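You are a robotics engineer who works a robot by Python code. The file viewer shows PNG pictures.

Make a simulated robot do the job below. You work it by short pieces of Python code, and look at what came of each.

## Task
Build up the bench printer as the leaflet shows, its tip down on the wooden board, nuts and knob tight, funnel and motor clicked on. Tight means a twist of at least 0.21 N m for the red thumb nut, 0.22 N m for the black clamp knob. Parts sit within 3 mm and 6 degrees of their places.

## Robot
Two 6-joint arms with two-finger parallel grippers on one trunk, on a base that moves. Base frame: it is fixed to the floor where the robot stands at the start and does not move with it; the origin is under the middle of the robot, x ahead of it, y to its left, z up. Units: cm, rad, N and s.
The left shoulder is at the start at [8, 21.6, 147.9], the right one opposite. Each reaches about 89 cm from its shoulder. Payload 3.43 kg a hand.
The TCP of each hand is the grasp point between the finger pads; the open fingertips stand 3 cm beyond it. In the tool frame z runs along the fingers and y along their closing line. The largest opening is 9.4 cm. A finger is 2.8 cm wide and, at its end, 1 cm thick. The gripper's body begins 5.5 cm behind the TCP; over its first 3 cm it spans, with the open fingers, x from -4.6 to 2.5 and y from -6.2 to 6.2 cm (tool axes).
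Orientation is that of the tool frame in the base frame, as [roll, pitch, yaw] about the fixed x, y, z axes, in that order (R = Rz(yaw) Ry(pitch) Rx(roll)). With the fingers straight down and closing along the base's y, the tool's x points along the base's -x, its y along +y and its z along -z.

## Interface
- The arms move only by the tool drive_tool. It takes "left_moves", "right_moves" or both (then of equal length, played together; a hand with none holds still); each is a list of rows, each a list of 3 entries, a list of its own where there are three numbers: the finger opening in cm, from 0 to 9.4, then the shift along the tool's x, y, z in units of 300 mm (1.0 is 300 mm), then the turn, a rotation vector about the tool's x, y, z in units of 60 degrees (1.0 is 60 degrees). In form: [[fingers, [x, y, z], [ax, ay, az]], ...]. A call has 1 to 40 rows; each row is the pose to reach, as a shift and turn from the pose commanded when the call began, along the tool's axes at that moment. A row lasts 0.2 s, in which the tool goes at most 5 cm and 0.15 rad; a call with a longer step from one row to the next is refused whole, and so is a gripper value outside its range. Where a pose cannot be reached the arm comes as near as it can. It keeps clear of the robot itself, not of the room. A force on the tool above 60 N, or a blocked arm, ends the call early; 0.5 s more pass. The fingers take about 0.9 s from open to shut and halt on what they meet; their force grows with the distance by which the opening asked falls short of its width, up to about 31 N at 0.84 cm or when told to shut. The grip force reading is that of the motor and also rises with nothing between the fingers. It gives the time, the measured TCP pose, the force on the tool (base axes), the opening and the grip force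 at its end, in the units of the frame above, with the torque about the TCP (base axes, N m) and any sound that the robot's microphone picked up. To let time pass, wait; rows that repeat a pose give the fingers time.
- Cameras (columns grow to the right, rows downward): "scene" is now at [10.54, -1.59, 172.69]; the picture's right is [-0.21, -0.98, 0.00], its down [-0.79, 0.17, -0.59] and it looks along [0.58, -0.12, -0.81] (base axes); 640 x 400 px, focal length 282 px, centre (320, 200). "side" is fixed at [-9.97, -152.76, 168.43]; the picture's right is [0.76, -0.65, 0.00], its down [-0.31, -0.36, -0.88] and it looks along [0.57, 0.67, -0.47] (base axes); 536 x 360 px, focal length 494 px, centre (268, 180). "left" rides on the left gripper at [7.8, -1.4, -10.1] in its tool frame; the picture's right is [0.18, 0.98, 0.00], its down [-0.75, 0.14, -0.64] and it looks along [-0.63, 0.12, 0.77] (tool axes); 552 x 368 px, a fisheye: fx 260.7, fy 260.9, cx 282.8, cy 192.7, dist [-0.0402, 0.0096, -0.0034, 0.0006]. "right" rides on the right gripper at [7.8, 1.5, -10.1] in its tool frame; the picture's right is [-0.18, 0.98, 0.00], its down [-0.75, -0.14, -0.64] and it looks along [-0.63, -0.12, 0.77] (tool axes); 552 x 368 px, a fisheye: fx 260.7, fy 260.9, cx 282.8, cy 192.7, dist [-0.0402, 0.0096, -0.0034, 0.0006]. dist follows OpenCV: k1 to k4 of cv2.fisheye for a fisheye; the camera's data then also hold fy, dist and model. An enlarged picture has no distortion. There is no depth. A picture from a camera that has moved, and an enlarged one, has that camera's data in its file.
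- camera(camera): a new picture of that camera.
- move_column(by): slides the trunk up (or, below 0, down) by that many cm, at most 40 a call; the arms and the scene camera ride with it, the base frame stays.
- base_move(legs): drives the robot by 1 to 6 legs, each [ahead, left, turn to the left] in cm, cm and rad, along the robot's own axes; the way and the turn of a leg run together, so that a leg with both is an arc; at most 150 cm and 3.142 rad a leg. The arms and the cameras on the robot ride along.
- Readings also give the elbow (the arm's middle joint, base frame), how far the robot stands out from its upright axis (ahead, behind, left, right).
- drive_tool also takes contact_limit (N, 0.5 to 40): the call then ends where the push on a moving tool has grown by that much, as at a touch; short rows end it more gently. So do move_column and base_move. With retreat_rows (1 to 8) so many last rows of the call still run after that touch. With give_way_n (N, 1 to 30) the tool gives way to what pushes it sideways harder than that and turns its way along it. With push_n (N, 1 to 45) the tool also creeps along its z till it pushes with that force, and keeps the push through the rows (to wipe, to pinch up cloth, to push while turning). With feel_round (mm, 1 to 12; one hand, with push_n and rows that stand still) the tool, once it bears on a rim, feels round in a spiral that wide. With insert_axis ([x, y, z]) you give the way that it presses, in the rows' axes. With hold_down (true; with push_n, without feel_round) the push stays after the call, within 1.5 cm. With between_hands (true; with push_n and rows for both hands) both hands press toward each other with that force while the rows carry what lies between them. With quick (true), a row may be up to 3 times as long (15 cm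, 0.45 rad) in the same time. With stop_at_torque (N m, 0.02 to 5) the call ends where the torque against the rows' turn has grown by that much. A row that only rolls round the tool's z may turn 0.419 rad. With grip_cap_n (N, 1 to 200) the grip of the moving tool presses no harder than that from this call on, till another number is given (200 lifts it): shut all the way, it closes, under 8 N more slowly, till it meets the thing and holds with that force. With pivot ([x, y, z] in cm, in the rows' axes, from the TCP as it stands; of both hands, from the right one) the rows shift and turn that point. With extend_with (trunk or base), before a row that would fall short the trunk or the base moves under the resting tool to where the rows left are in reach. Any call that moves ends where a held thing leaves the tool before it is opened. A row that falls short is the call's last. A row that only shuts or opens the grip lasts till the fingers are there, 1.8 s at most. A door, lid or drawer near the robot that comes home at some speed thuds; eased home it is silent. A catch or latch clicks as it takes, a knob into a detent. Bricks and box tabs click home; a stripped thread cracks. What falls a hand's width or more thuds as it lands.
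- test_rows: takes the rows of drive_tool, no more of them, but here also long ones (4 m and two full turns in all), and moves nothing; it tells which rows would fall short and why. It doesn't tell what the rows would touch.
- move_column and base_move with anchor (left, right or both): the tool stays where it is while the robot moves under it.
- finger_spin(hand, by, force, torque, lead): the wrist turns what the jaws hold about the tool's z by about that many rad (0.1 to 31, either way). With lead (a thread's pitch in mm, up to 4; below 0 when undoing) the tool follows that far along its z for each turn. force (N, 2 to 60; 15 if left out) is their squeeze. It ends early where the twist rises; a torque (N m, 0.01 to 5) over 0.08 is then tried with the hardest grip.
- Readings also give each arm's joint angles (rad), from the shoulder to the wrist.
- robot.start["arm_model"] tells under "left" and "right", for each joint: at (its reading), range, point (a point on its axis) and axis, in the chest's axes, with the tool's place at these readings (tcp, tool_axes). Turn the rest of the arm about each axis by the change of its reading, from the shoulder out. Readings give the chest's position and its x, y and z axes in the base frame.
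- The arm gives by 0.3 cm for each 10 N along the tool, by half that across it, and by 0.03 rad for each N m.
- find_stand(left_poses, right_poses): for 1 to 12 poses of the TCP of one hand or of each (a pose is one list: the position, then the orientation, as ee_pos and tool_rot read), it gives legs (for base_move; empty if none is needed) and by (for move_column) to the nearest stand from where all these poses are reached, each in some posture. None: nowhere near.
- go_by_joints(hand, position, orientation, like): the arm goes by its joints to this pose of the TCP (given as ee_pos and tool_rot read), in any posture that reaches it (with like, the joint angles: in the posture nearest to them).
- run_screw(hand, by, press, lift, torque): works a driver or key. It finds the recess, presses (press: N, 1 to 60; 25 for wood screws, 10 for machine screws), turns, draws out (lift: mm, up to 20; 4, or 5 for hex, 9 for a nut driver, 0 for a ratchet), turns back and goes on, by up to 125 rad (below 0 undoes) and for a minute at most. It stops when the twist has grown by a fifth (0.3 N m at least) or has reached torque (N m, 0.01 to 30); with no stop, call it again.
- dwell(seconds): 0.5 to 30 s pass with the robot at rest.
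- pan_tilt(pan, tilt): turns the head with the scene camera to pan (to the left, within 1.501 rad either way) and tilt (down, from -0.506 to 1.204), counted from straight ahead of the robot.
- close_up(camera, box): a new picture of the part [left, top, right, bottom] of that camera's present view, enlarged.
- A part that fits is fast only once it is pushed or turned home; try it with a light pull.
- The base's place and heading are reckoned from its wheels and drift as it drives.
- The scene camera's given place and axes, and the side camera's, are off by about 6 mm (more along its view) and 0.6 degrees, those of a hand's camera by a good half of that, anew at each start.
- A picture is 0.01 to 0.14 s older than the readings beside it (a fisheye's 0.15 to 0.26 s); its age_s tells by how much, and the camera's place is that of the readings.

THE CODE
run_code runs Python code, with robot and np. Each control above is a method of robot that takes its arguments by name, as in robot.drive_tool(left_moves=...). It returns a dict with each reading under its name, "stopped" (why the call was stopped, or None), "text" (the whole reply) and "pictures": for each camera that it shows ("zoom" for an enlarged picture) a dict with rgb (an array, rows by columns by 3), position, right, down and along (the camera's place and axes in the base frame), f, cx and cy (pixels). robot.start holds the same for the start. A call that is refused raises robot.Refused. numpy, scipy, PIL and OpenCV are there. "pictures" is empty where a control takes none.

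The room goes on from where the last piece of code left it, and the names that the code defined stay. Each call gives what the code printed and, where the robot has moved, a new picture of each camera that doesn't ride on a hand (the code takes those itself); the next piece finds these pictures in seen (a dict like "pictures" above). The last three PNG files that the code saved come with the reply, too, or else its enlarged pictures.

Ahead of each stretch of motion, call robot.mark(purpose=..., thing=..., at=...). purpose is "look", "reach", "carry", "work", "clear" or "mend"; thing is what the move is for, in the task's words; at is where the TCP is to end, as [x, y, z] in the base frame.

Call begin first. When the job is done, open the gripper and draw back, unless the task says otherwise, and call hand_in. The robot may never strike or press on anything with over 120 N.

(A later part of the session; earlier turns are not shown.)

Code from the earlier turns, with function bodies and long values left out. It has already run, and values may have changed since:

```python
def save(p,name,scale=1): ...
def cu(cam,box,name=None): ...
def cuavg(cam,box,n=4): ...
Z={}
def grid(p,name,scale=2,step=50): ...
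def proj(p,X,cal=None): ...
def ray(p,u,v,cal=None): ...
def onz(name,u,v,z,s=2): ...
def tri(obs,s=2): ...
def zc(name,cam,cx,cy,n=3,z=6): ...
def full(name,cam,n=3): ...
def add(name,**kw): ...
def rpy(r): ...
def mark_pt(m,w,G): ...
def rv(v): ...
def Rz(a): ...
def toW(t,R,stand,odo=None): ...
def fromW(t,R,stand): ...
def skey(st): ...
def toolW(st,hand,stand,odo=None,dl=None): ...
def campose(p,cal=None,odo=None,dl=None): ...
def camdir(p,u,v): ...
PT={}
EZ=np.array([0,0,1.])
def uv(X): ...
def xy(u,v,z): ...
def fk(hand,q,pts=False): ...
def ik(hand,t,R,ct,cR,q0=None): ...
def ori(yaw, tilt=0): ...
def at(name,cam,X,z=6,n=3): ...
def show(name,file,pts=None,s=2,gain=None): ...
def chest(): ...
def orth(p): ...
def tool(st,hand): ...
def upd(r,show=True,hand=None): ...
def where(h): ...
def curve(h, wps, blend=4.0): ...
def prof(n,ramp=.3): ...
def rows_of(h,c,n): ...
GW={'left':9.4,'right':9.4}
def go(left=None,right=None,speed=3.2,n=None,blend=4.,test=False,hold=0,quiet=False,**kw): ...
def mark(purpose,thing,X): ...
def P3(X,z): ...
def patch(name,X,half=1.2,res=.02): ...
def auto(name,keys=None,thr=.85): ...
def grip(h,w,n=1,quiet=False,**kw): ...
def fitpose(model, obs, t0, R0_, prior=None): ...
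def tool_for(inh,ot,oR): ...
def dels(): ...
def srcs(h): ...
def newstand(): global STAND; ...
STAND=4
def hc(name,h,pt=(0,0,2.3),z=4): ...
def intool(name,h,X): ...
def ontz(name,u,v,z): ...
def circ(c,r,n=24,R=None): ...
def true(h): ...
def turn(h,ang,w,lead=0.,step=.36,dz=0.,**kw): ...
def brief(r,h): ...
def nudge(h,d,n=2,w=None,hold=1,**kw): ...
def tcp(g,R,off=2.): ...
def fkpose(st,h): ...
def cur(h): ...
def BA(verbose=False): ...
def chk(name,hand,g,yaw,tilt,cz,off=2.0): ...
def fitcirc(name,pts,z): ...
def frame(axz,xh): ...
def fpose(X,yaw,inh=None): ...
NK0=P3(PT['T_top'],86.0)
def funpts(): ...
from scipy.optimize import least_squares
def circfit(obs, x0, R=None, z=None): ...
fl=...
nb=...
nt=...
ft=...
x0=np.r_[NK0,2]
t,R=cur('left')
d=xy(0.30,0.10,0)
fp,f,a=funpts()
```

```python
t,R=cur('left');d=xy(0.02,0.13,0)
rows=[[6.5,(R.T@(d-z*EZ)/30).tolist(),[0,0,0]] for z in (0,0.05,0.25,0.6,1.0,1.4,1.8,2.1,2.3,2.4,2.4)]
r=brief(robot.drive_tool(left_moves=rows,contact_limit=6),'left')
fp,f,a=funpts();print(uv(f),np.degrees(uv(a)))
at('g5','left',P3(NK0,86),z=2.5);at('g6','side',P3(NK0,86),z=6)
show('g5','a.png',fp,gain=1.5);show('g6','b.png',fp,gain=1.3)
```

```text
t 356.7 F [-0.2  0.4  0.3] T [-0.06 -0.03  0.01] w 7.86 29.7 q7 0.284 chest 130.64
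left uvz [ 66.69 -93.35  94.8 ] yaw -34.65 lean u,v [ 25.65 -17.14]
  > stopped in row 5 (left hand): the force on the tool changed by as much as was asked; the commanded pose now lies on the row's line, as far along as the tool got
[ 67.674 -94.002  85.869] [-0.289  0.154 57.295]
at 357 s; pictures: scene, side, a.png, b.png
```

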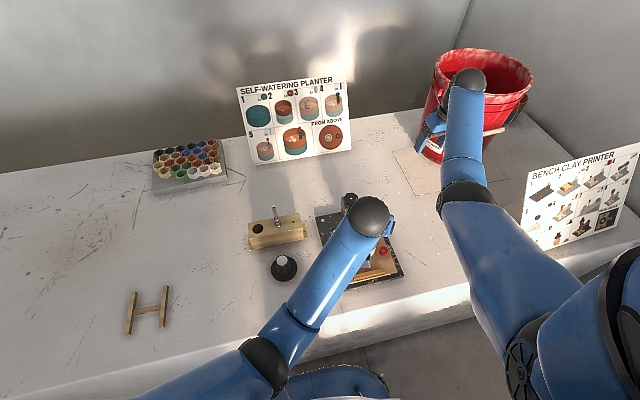

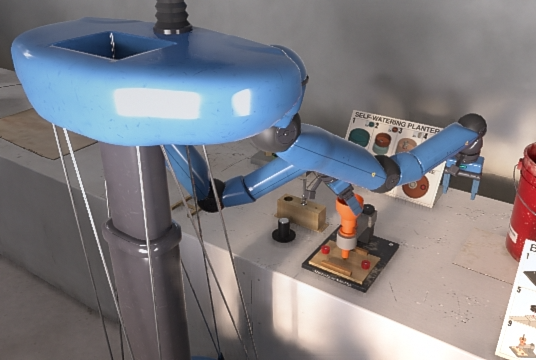

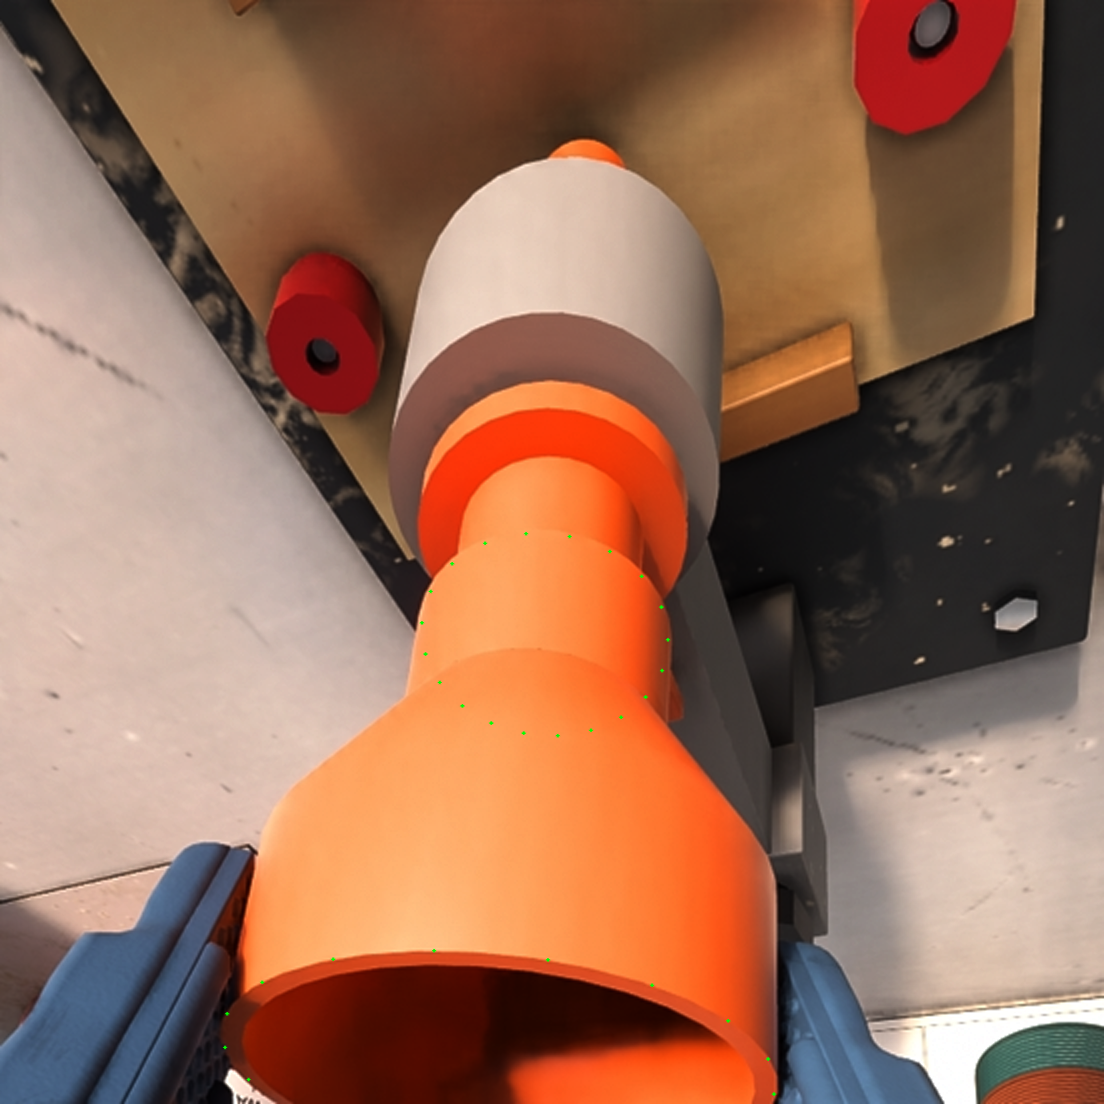

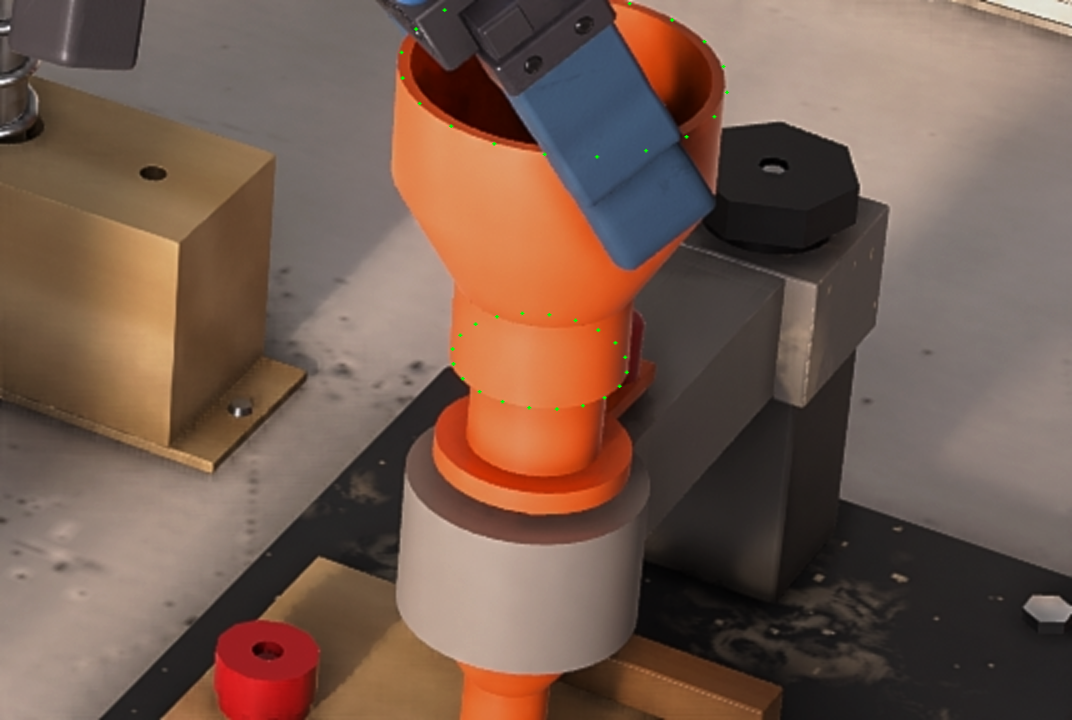

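```python
at('g7','left',P3(NK0,85),z=5,n=5);at('g8','side',P3(NK0,85.5),z=12,n=5)
show('g7','a.png',gain=2.2);show('g8','b.png',gain=1.5)
for o,z,R_ in ((fl,83.5,None),(nb,83.5,None),(nt,86.0,1.68),(nt,86.0,None)): circfit({'g4':o['g4']},x0,z=z,R=R_)
```

```text
centre [ 67.693 -94.052  83.5  ] R 2.505 rms 0.01
centre [ 67.677 -94.06   83.5  ] R 1.717 rms 0.004
centre [ 67.718 -94.069  86.   ] R 1.68 rms 0.003
centre [ 67.691 -94.043  86.   ] R 1.645 rms 0.002
at 357 s; pictures: a.png, b.png
```

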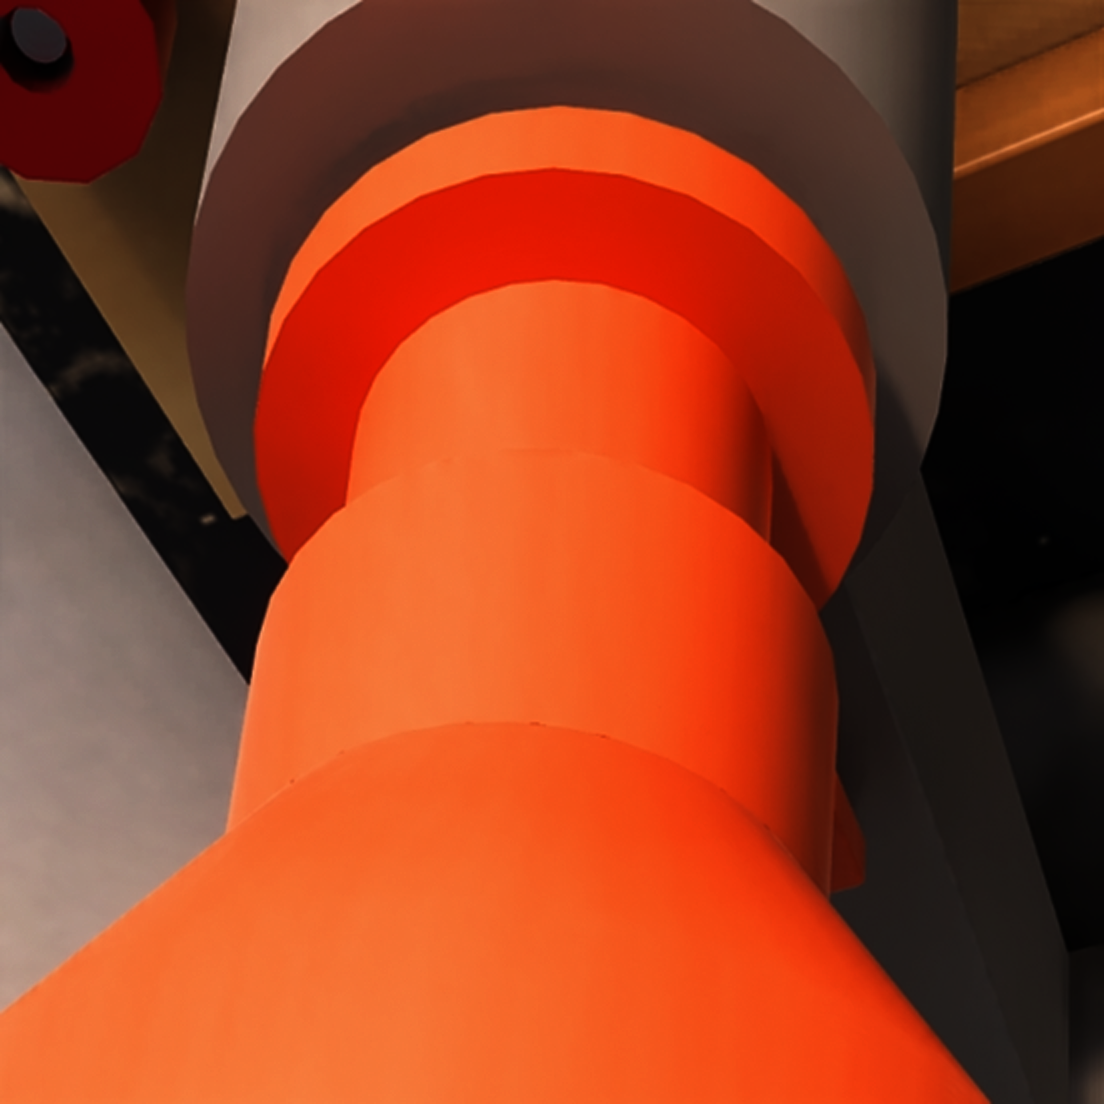

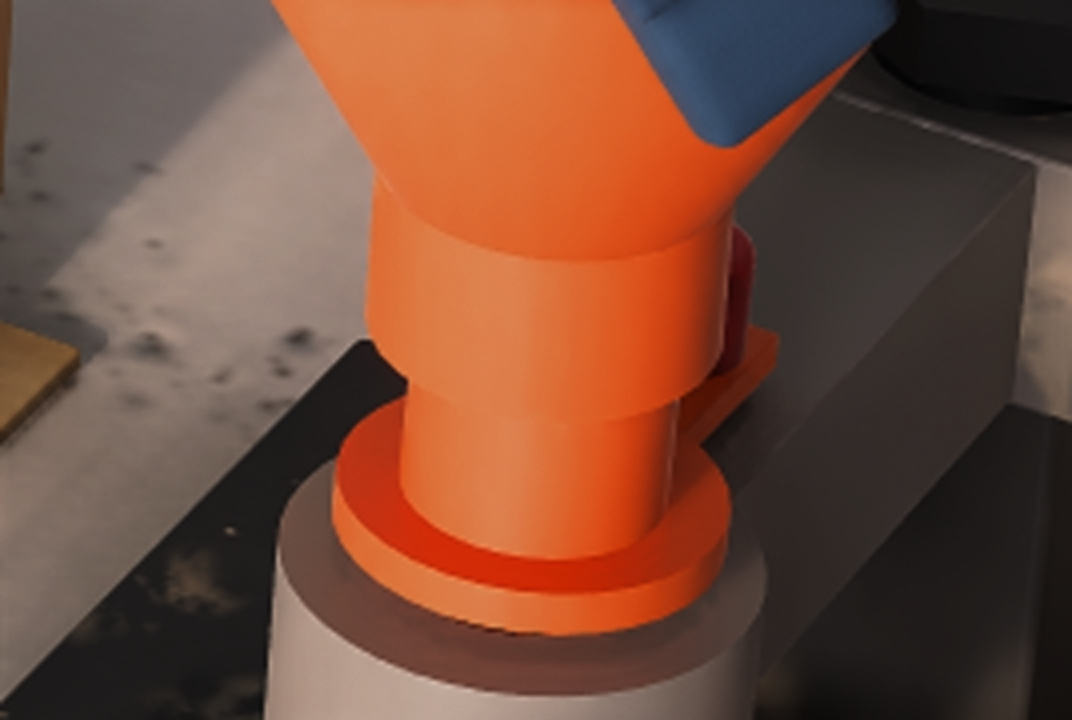

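```python
f7={'g7':(2,[(255,420),(281,336),(318,272),(365,227),(422,193),(486,174),(555,168),(625,176),(688,197),(747,230),(800,275),(838,328),(866,390),(873,460),(864,525),(843,575)])}
n7={'g7':(2,[(374,382),(410,332),(452,302),(500,284),(553,279),(605,283),(655,302),(700,330),(735,370)])}
o7={'g7':(2,[(272,598),(303,548),(350,503),(400,473),(460,454),(580,452),(645,468),(710,497),(765,542),(803,592),(826,645)])}
a1,_=circfit(f7,x0,z=83.5);a2,_=circfit(n7,x0,z=83.5);a3,_=circfit(o7,x0,z=86.0);a4,_=circfit(o7,x0,z=86.0,R=2.2);circfit(o7,x0,R=2.2)
f8={'g8':(2,[(334,480),(348,522),(390,558),(440,579),(500,591),(560,594),(620,589),(680,568),(718,537),(730,505),(712,458),(362,422)])}
o8={'g8':(2,[(368,335),(385,363),(410,381),(460,408),(580,422),(640,413),(682,396),(712,370)])}
circfit(f8,x0,z=83.5);circfit(o8,x0,z=86.0);circfit(o8,x0,z=86.0,R=2.2)
for o,z,R_ in ((fl,83.5,None),(nb,83.5,None),(nt,86.0,1.7),(nt,86.0,None)): circfit({'g2':o['g2']},x0,z=z,R=R_)
```

```text
centre [ 67.616 -94.043  83.5  ] R 2.488 rms 0.011
centre [ 67.582 -94.037  83.5  ] R 1.68 rms 0.004
centre [ 67.501 -93.925  86.   ] R 2.196 rms 0.004
centre [ 67.506 -93.927  86.   ] R 2.2 rms 0.004
centre [ 67.523 -93.937  85.974] R 2.2 rms 0.004
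centre [ 67.611 -93.999  83.5  ] R 2.496 rms 0.038
centre [ 67.523 -94.001  86.   ] R 2.249 rms 0.017
centre [ 67.462 -94.026  86.   ] R 2.2 rms 0.022
centre [ 67.649 -93.913  83.5  ] R 2.481 rms 0.049
centre [ 67.61  -93.972  83.5  ] R 1.671 rms 0.016
centre [ 67.691 -93.935  86.   ] R 1.7 rms 0.025
centre [ 67.621 -93.959  86.   ] R 1.642 rms 0.018
at 357 s; pictures: none, as the robot has not moved
```

```python
t,R=cur('left')
mark('work','funnel',t-2.45*EZ)
r=brief(nudge('left',(0.11,-0.06,0.03),n=1,hold=0),'left')
t,R=cur('left')
r=brief(robot.drive_tool(left_moves=[[6.5,[0,0,0],[0,0,0]]]*3,push_n=25,feel_round=3,insert_axis=(R.T@-EZ).tolist()),'left')
fp,f,a=funpts();print(uv(f),np.degrees(uv(a)))
at('g5','left',P3(NK0,86),z=2.5);at('g6','side',P3(NK0,86),z=6)
show('g5','a.png',fp,gain=1.5);show('g6','b.png',fp,gain=1.3)
```

```text
t 357.3 F [-0.8  0.1 -0.7] T [0.   0.   0.02] w 7.86 29.7 q7 0.283 chest 130.64
left uvz [ 66.7  -93.33  94.81] yaw -34.56 lean u,v [ 25.69 -16.98]
t 360.3 F [-0.4  0.6  1.2] T [0.08 0.08 0.01] w 7.85 29.4 q7 0.293 chest 130.62
left uvz [ 66.85 -93.44  92.86] yaw -34.66 lean u,v [ 25.06 -17.17]
  > the left tool went since the first touch: [0.14, -0.09, -0.04]
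  > heard: snap
  > stopped in row 3 (left hand): it sank and bears again, or is held from two sides; the commanded pose is now the measured one
[ 67.735 -94.098  83.922] [ 0.337  0.193 57.294]
at 360 s; pictures: scene, side, a.png, b.png
```

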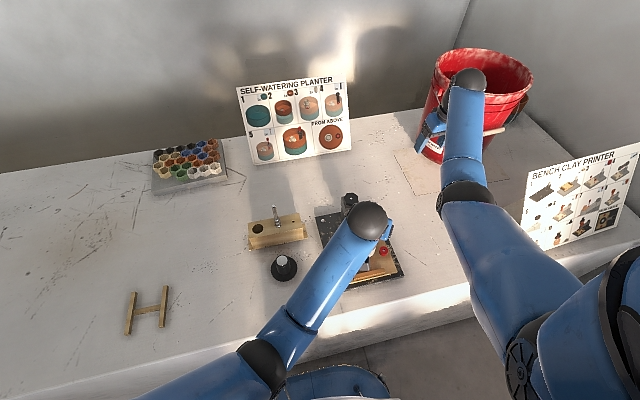

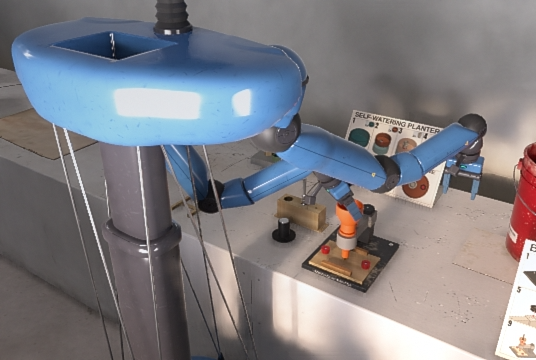

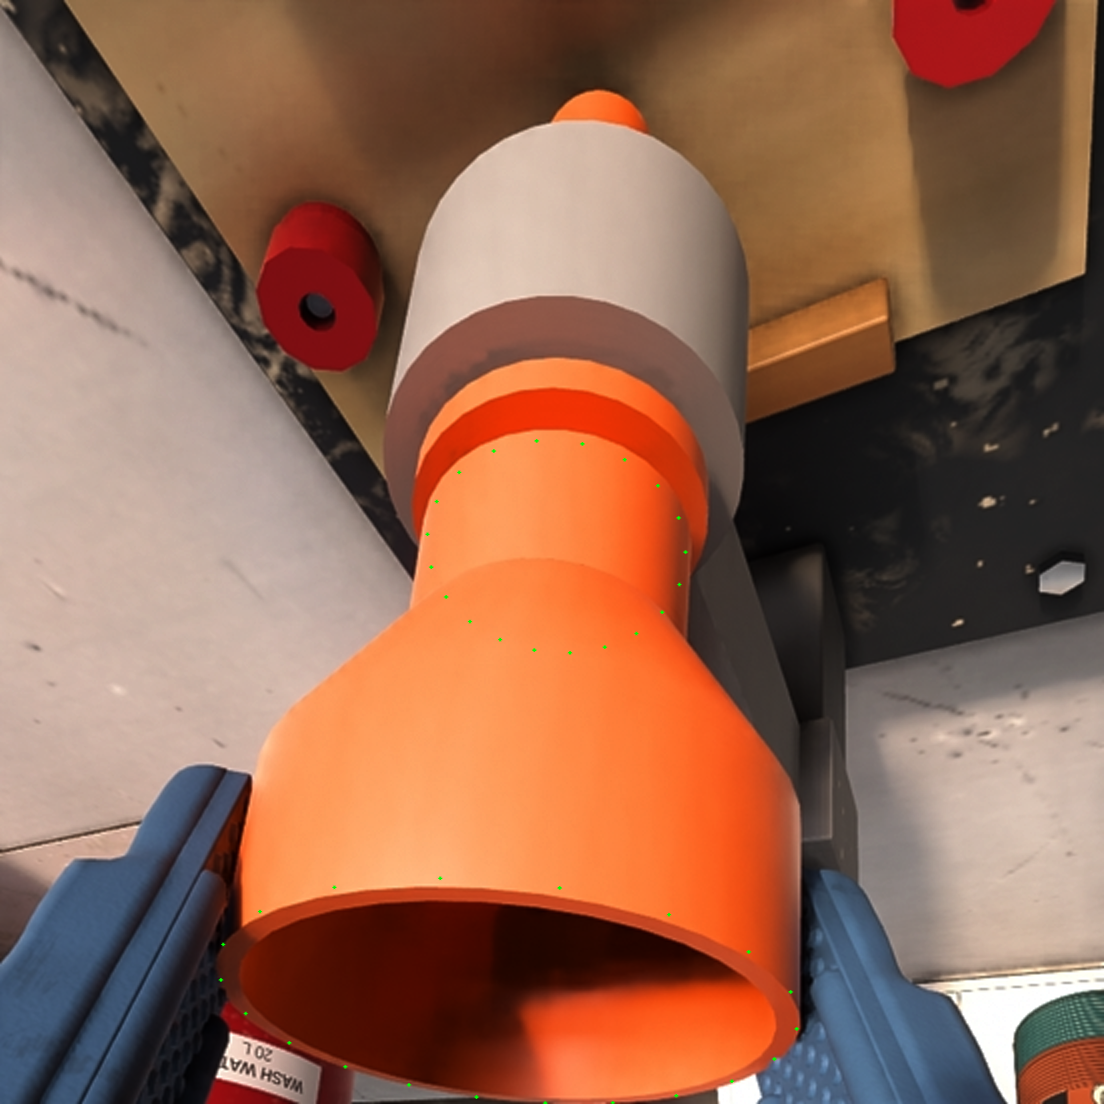

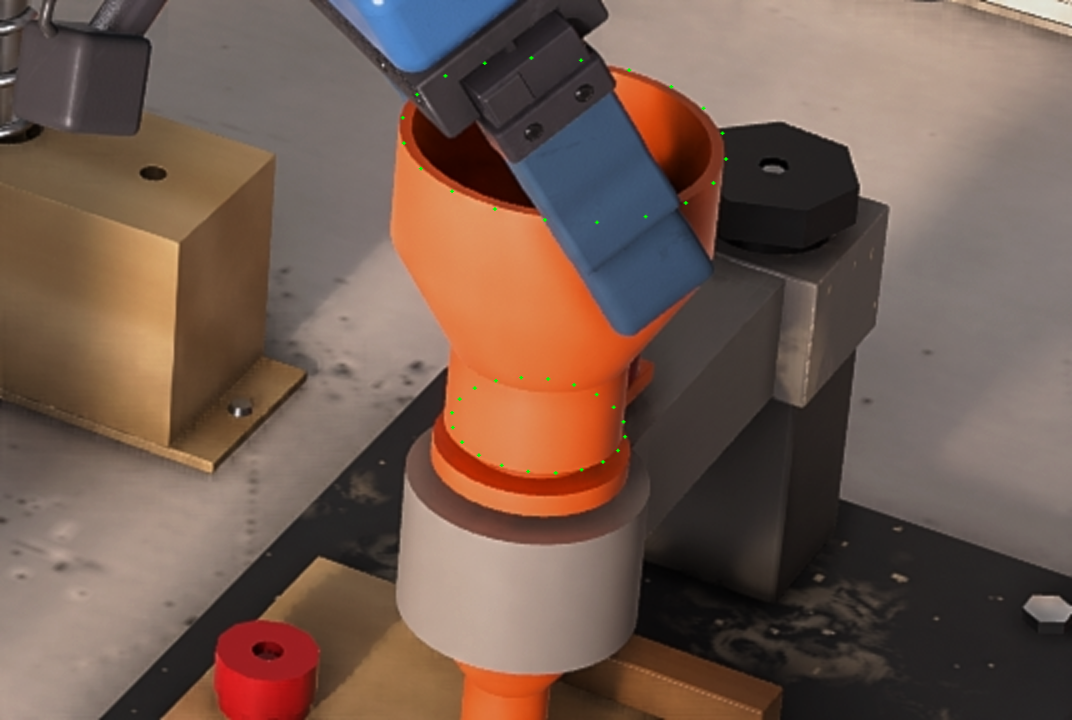

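```python
at('p0','side',P3(NK0,83),z=9,n=5)
t0,R=cur('left')
mark('work','funnel',t0+0.3*EZ)
r=brief(nudge('left',(0,0,0.3),n=2,hold=2,contact_limit=4),'left')
at('p1','side',P3(NK0,83),z=9,n=5)
show('p0','a.png',gain=1.3);show('p1','b.png',gain=1.3)
print([k for k in Z if 'lea' in k or 'L' in k][:30])
```

```text
t 361.2 F [ 1.4  0.  -1.3] T [ 0.01 -0.    0.01] w 7.85 30.2 q7 0.293 chest 130.64
left uvz [ 66.81 -93.43  92.94] yaw -34.6 lean u,v [ 25.25 -17.18]
['L0']
at 361 s; pictures: scene, side, a.png, b.png
```

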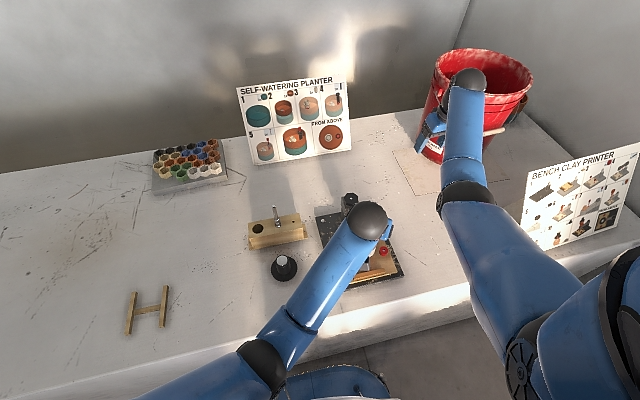

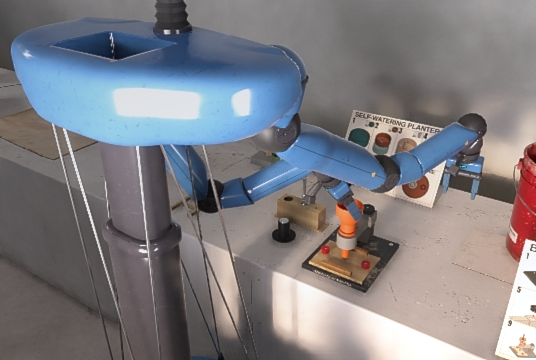

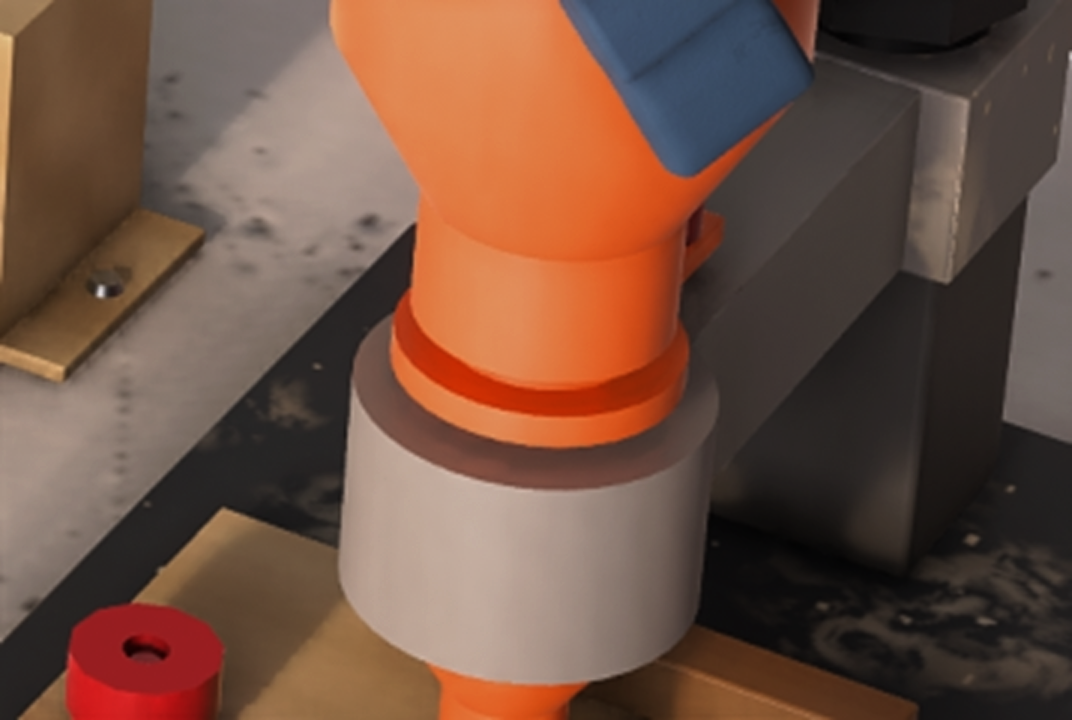

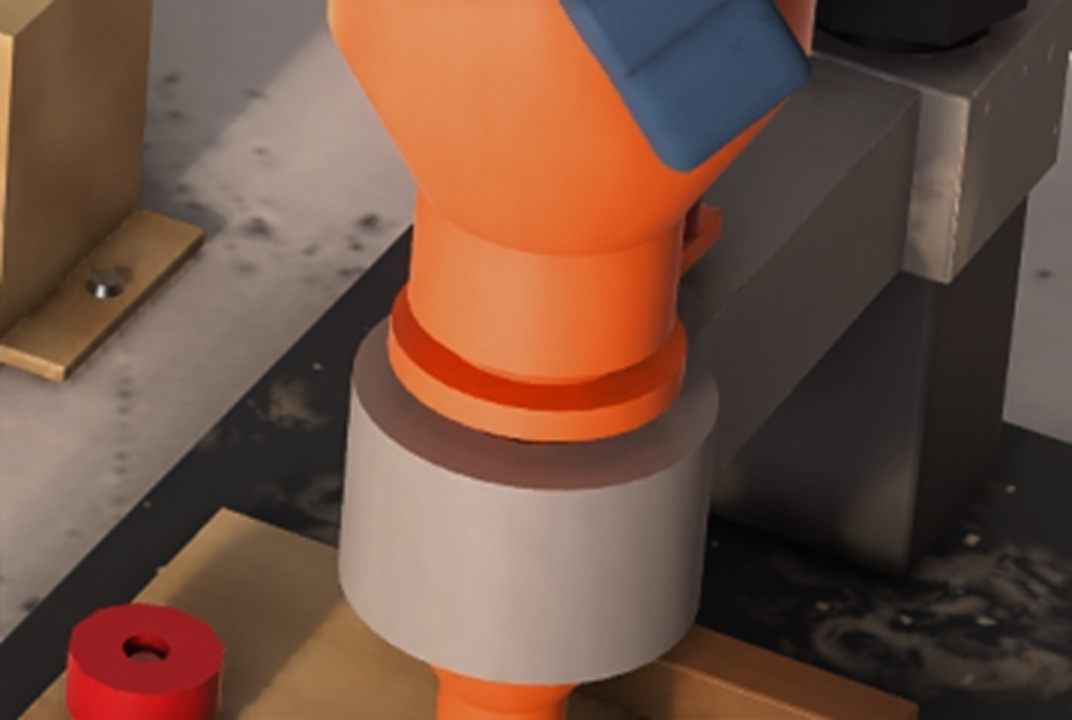

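```python
AU=PT['auger'];print(uv(AU))
at('a1','scene',P3(AU,82),z=6,n=5);show('a1','a.png',np.array([AU,P3(AU,77.48)]))
zc('lf','scene',575,222,5,6);show('lf','b.png')
at('a2','side',P3(AU,80),z=6,n=5);show('a2','c.png',np.array([AU,P3(AU,77.48)]))
```

```text
[ 82.479 -70.038  87.815]
at 361 s; pictures: a.png, b.png, c.png
```

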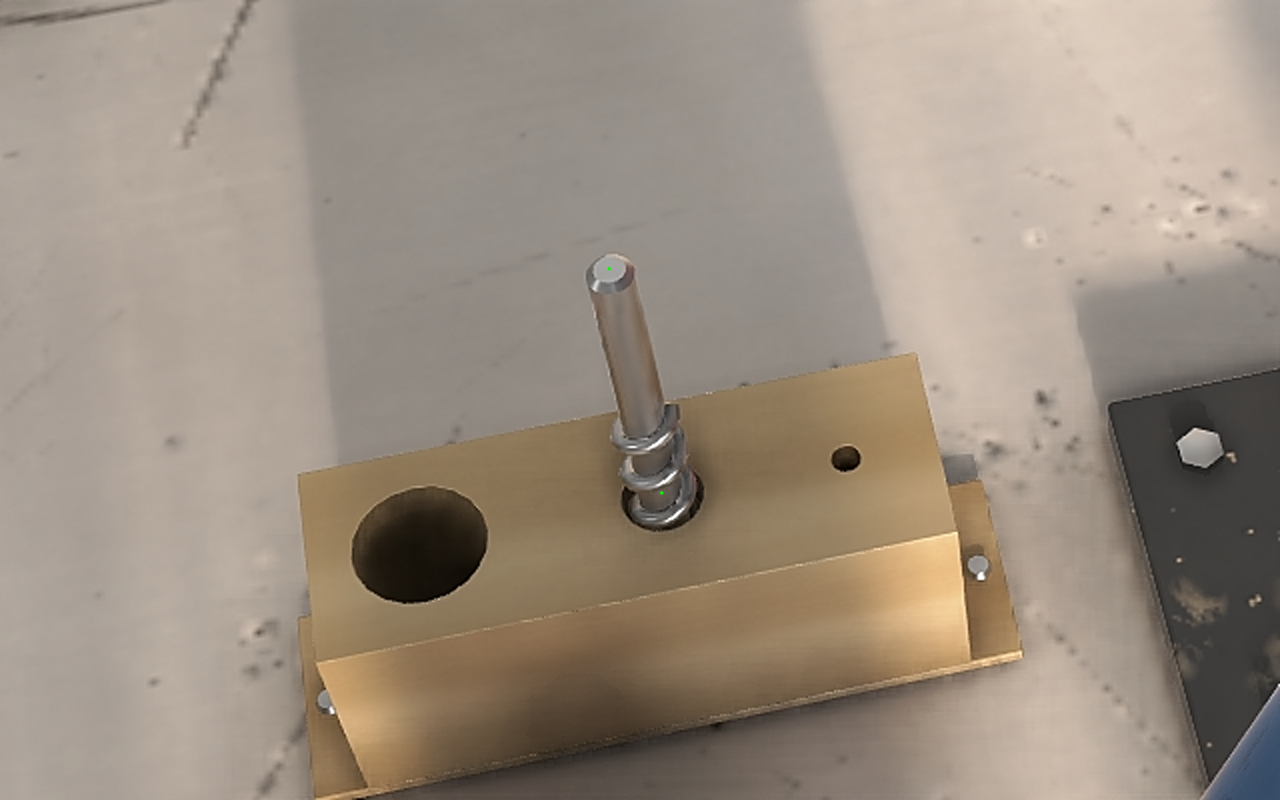

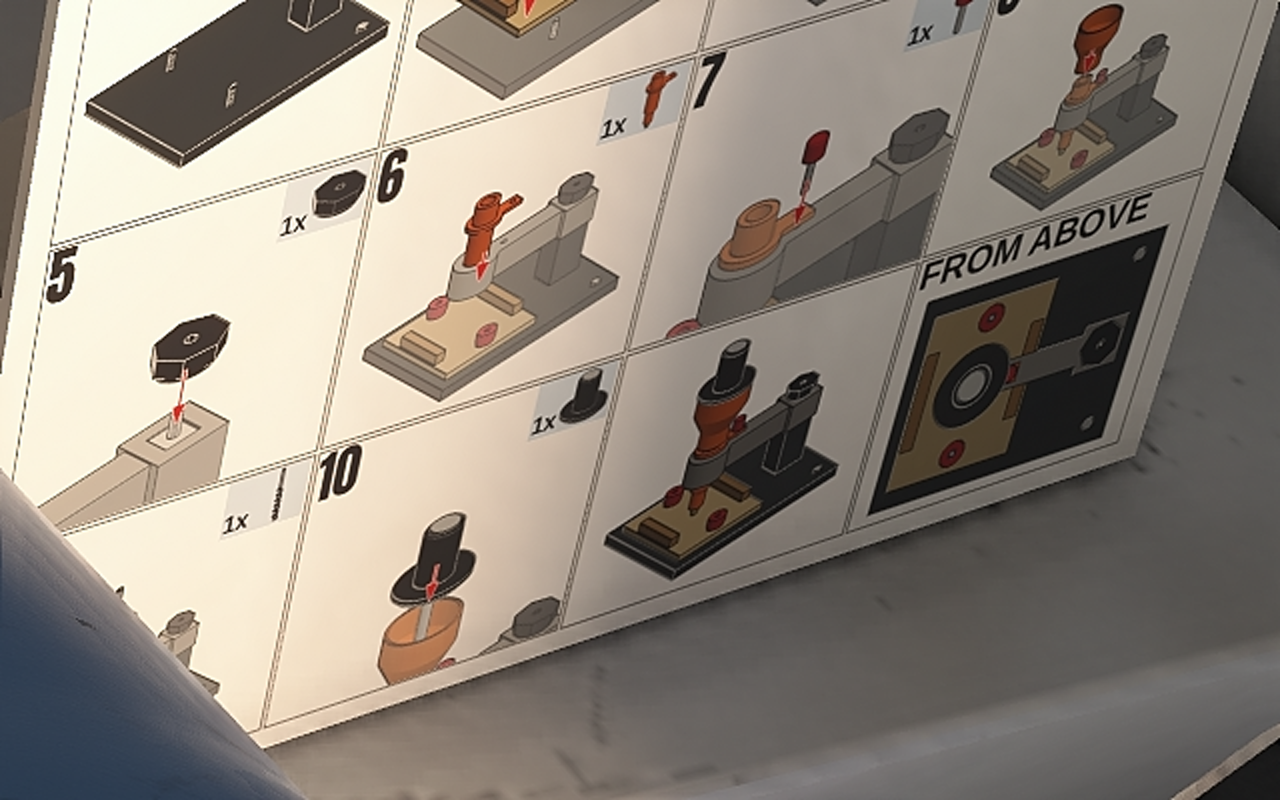

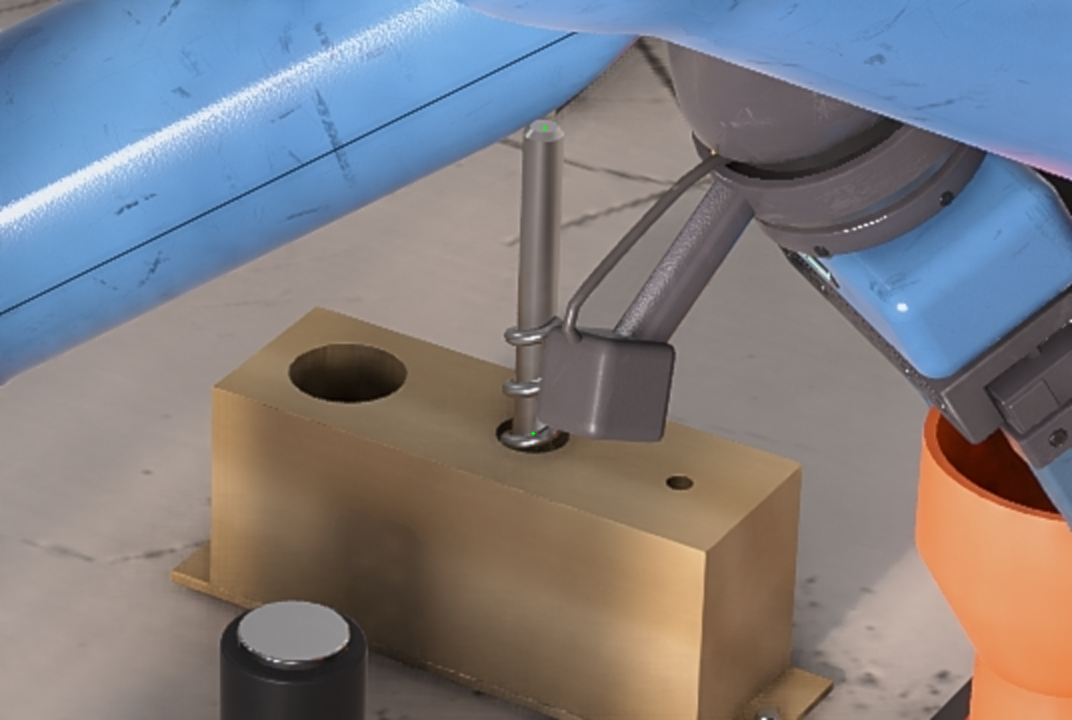

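```python
for tl in (12,16,20):
    chk('aug grip','left',(82.47,-70.04,86.5),-22,tl,130.6)
    for cz in (143,146):
        chk('aug mid','left',(76,-82,111),-33,tl,cz)
        chk('aug over','left',(67.5,-94,111),-42,tl,cz)
        chk('aug in','left',(67.5,-94,92),-42,tl,cz)
    print()
chk('mot grip','left',(70.15,-69.35,75),-25,0,146);chk('mot grip','left',(70.15,-69.35,75),-25,12,146)
t,R=cur('left')
Ra=ori(-22,16);ta=tcp(P3(AU,86.5),Ra)
WL=[(t+6.5*EZ,R,9.4),(ta+11*EZ+xy(-4,-7,0),ori(-26,20),5),(ta+7*EZ,Ra,4),(ta+4*EZ,Ra,4)]
go(left=WL,blend=[3,5,2],speed=3.6,hold=2,test=True)
```

```text
aug grip    left  cz130.6 err0.00 marg0.29 [-0.36  0.51  1.42  0.   -1.72 -0.  ] elbow [ 49. -57. 101.] wrist [ 78. -68. 109.]
aug mid     left  cz143 err0.00 marg-0.02 [-0.6   0.65  1.59 -0.01 -2.03  0.04] elbow [ 50. -63. 116.] wrist [ 72. -79. 133.]
aug over    left  cz143 err0.00 marg0.02 [-0.86  0.7   1.5  -0.03 -1.98  0.14] elbow [ 46. -69. 118.] wrist [ 64. -91. 133.]
aug in      left  cz143 err0.00 marg0.53 [-0.86  0.55  1.14 -0.03 -1.48  0.15] elbow [ 44. -66. 114.] wrist [ 64. -91. 114.]
aug mid     left  cz146 err0.00 marg0.05 [-0.6   0.61  1.56 -0.01 -1.95  0.05] elbow [ 49. -63. 118.] wrist [ 72. -79. 133.]
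aug over    left  cz146 err0.00 marg0.09 [-0.86  0.66  1.46 -0.03 -1.91  0.14] elbow [ 46. -68. 120.] wrist [ 64. -91. 133.]
aug in      left  cz146 err0.00 marg0.63 [-0.86  0.56  1.03 -0.03 -1.38  0.16] elbow [ 44. -66. 117.] wrist [ 64. -91. 114.]

aug grip    left  cz130.6 err0.00 marg0.34 [-0.36  0.47  1.48  0.   -1.67 -0.  ] elbow [ 48. -56. 100.] wrist [ 77. -68. 108.]
aug mid     left  cz143 err0.00 marg0.03 [-0.6   0.61  1.65 -0.02 -1.98  0.04] elbow [ 49. -63. 115.] wrist [ 71. -79. 133.]
aug over    left  cz143 err0.00 marg0.07 [-0.87  0.65  1.56 -0.05 -1.94  0.14] elbow [ 46. -68. 116.] wrist [ 63. -90. 133.]
aug in      left  cz143 err0.00 marg0.58 [-0.87  0.5   1.21 -0.04 -1.43  0.16] elbow [ 43. -65. 113.] wrist [ 63. -90. 114.]
aug mid     left  cz146 err0.00 marg0.10 [-0.6   0.56  1.62 -0.02 -1.91  0.04] elbow [ 48. -62. 117.] wrist [ 71. -79. 133.]
aug over    left  cz146 err0.00 marg0.14 [-0.87  0.61  1.53 -0.05 -1.87  0.14] elbow [ 45. -68. 119.] wrist [ 63. -90. 133.]
aug in      left  cz146 err0.00 marg0.67 [-0.87  0.5   1.11 -0.04 -1.34  0.16] elbow [ 43. -65. 116.] wrist [ 63. -90. 114.]

aug grip    left  cz130.6 err0.00 marg0.40 [-0.36  0.42  1.54  0.   -1.61 -0.  ] elbow [ 47. -56.  99.] wrist [ 75. -67. 108.]
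aug mid     left  cz143 err0.00 marg0.08 [-0.6   0.56  1.71 -0.02 -1.93  0.04] elbow [ 48. -62. 114.] wrist [ 70. -78. 132.]
aug over    left  cz143 err0.00 marg0.12 [-0.87  0.61  1.63 -0.06 -1.89  0.14] elbow [ 45. -68. 115.] wrist [ 62. -89. 132.]
aug in      left  cz143 err0.00 marg0.63 [-0.87  0.45  1.27 -0.06 -1.38  0.17] elbow [ 42. -64. 112.] wrist [ 62. -89. 113.]
aug mid     left  cz146 err0.00 marg0.15 [-0.6   0.52  1.68 -0.02 -1.85  0.04] elbow [ 47. -61. 116.] wrist [ 70. -78. 132.]
aug over    left  cz146 err0.00 marg0.19 [-0.87  0.57  1.59 -0.06 -1.82  0.14] elbow [ 44. -67. 117.] wrist [ 62. -89. 132.]
aug in      left  cz146 err0.00 marg0.72 [-0.87  0.45  1.18 -0.06 -1.28  0.17] elbow [ 42. -64. 115.] wrist [ 62. -89. 113.]

mot grip    left  cz146 err0.00 marg0.69 [-0.44  0.41  0.72  0.   -1.13  0.03] elbow [ 46. -57. 114.] wrist [ 70. -69.  97.]
mot grip    left  cz146 err0.00 marg0.94 [-0.45  0.23  0.98 -0.01 -1.    0.04] elbow [ 41. -54. 112.] wrist [ 66. -67.  97.]
left 14 rows; ik err 0.0 margin 0.11 elbow z 99.0 q [-0.36  0.5   0.    1.55  0.   -1.78 -0.  ]
every row is in reach
at 361 s; pictures: scene, side
```

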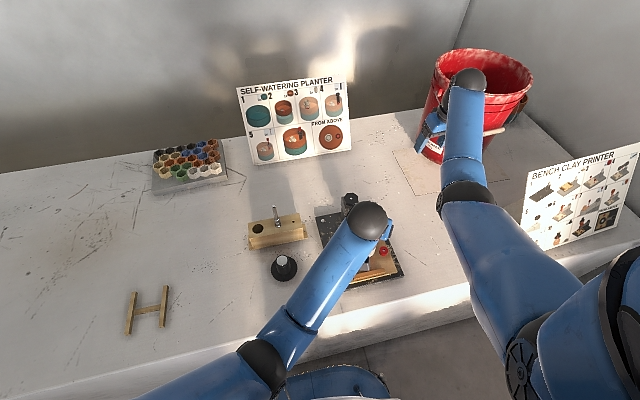

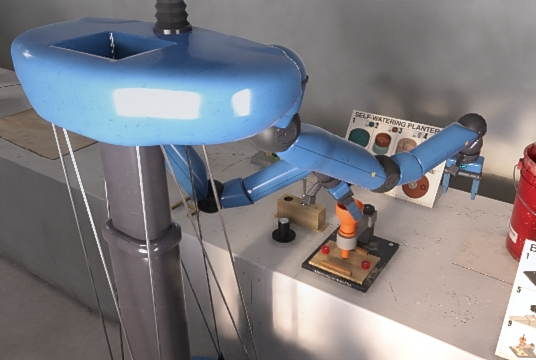

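```python
t,R=cur('left')
mark('clear','funnel',t+6.5*EZ)
s=(R.T@(-0.33*EZ)/30).tolist()
r=brief(robot.drive_tool(left_moves=[[6.5,s,[0,0,0]],[6.5,s,[0,0,0]],[9.4,s,[0,0,0]]]),'left');GW['left']=9.4
if r['left_gripper_width']>9.0:
    t,R=cur('left')
    Ra=ori(-22,18);ta=tcp(P3(AU,86.5),Ra)
    WL=[(t+6.5*EZ,R,9.4),(ta+11*EZ+xy(-4,-7,0),ori(-26,22),5),(ta+7*EZ,Ra,4),(ta,Ra,4)]
    mark('reach','auger',ta)
    r=brief(go(left=WL,blend=[3,5,2.5],speed=3.2,hold=2,quiet=True),'left')
    t,R=cur('left');print(uv(ta),R.T@(AU-t))
    at('a3','left',P3(AU,84),z=2.5);show('a3','a.png',np.array([AU,P3(AU,77.48)]))
    at('a4','side',P3(NK0,82),z=4);show('a4','b.png')
    at('a5','scene',P3(NK0,88),z=5,n=5);show('a5','c.png')
```

```text
t 362.3 F [ 0.7 -0.4  0.2] T [-0.05 -0.02  0.02] w 9.42 0.1 q7 0.295 chest 130.64
left uvz [ 66.72 -93.38  92.63] yaw -34.57 lean u,v [ 25.28 -17.19]
t 366.4 F [-0.3 -0.  -0.5] T [ 0.04 -0.02 -0.03] w 4.0 0.1 q7 -0.002 chest 130.65
left uvz [ 81.95 -69.95  88.41] yaw -21.95 lean u,v [16.64 -6.48]
[ 81.906 -69.806  88.402] [-0.309  0.114  0.727]
at 366 s; pictures: scene, side, a.png, b.png, c.png
```

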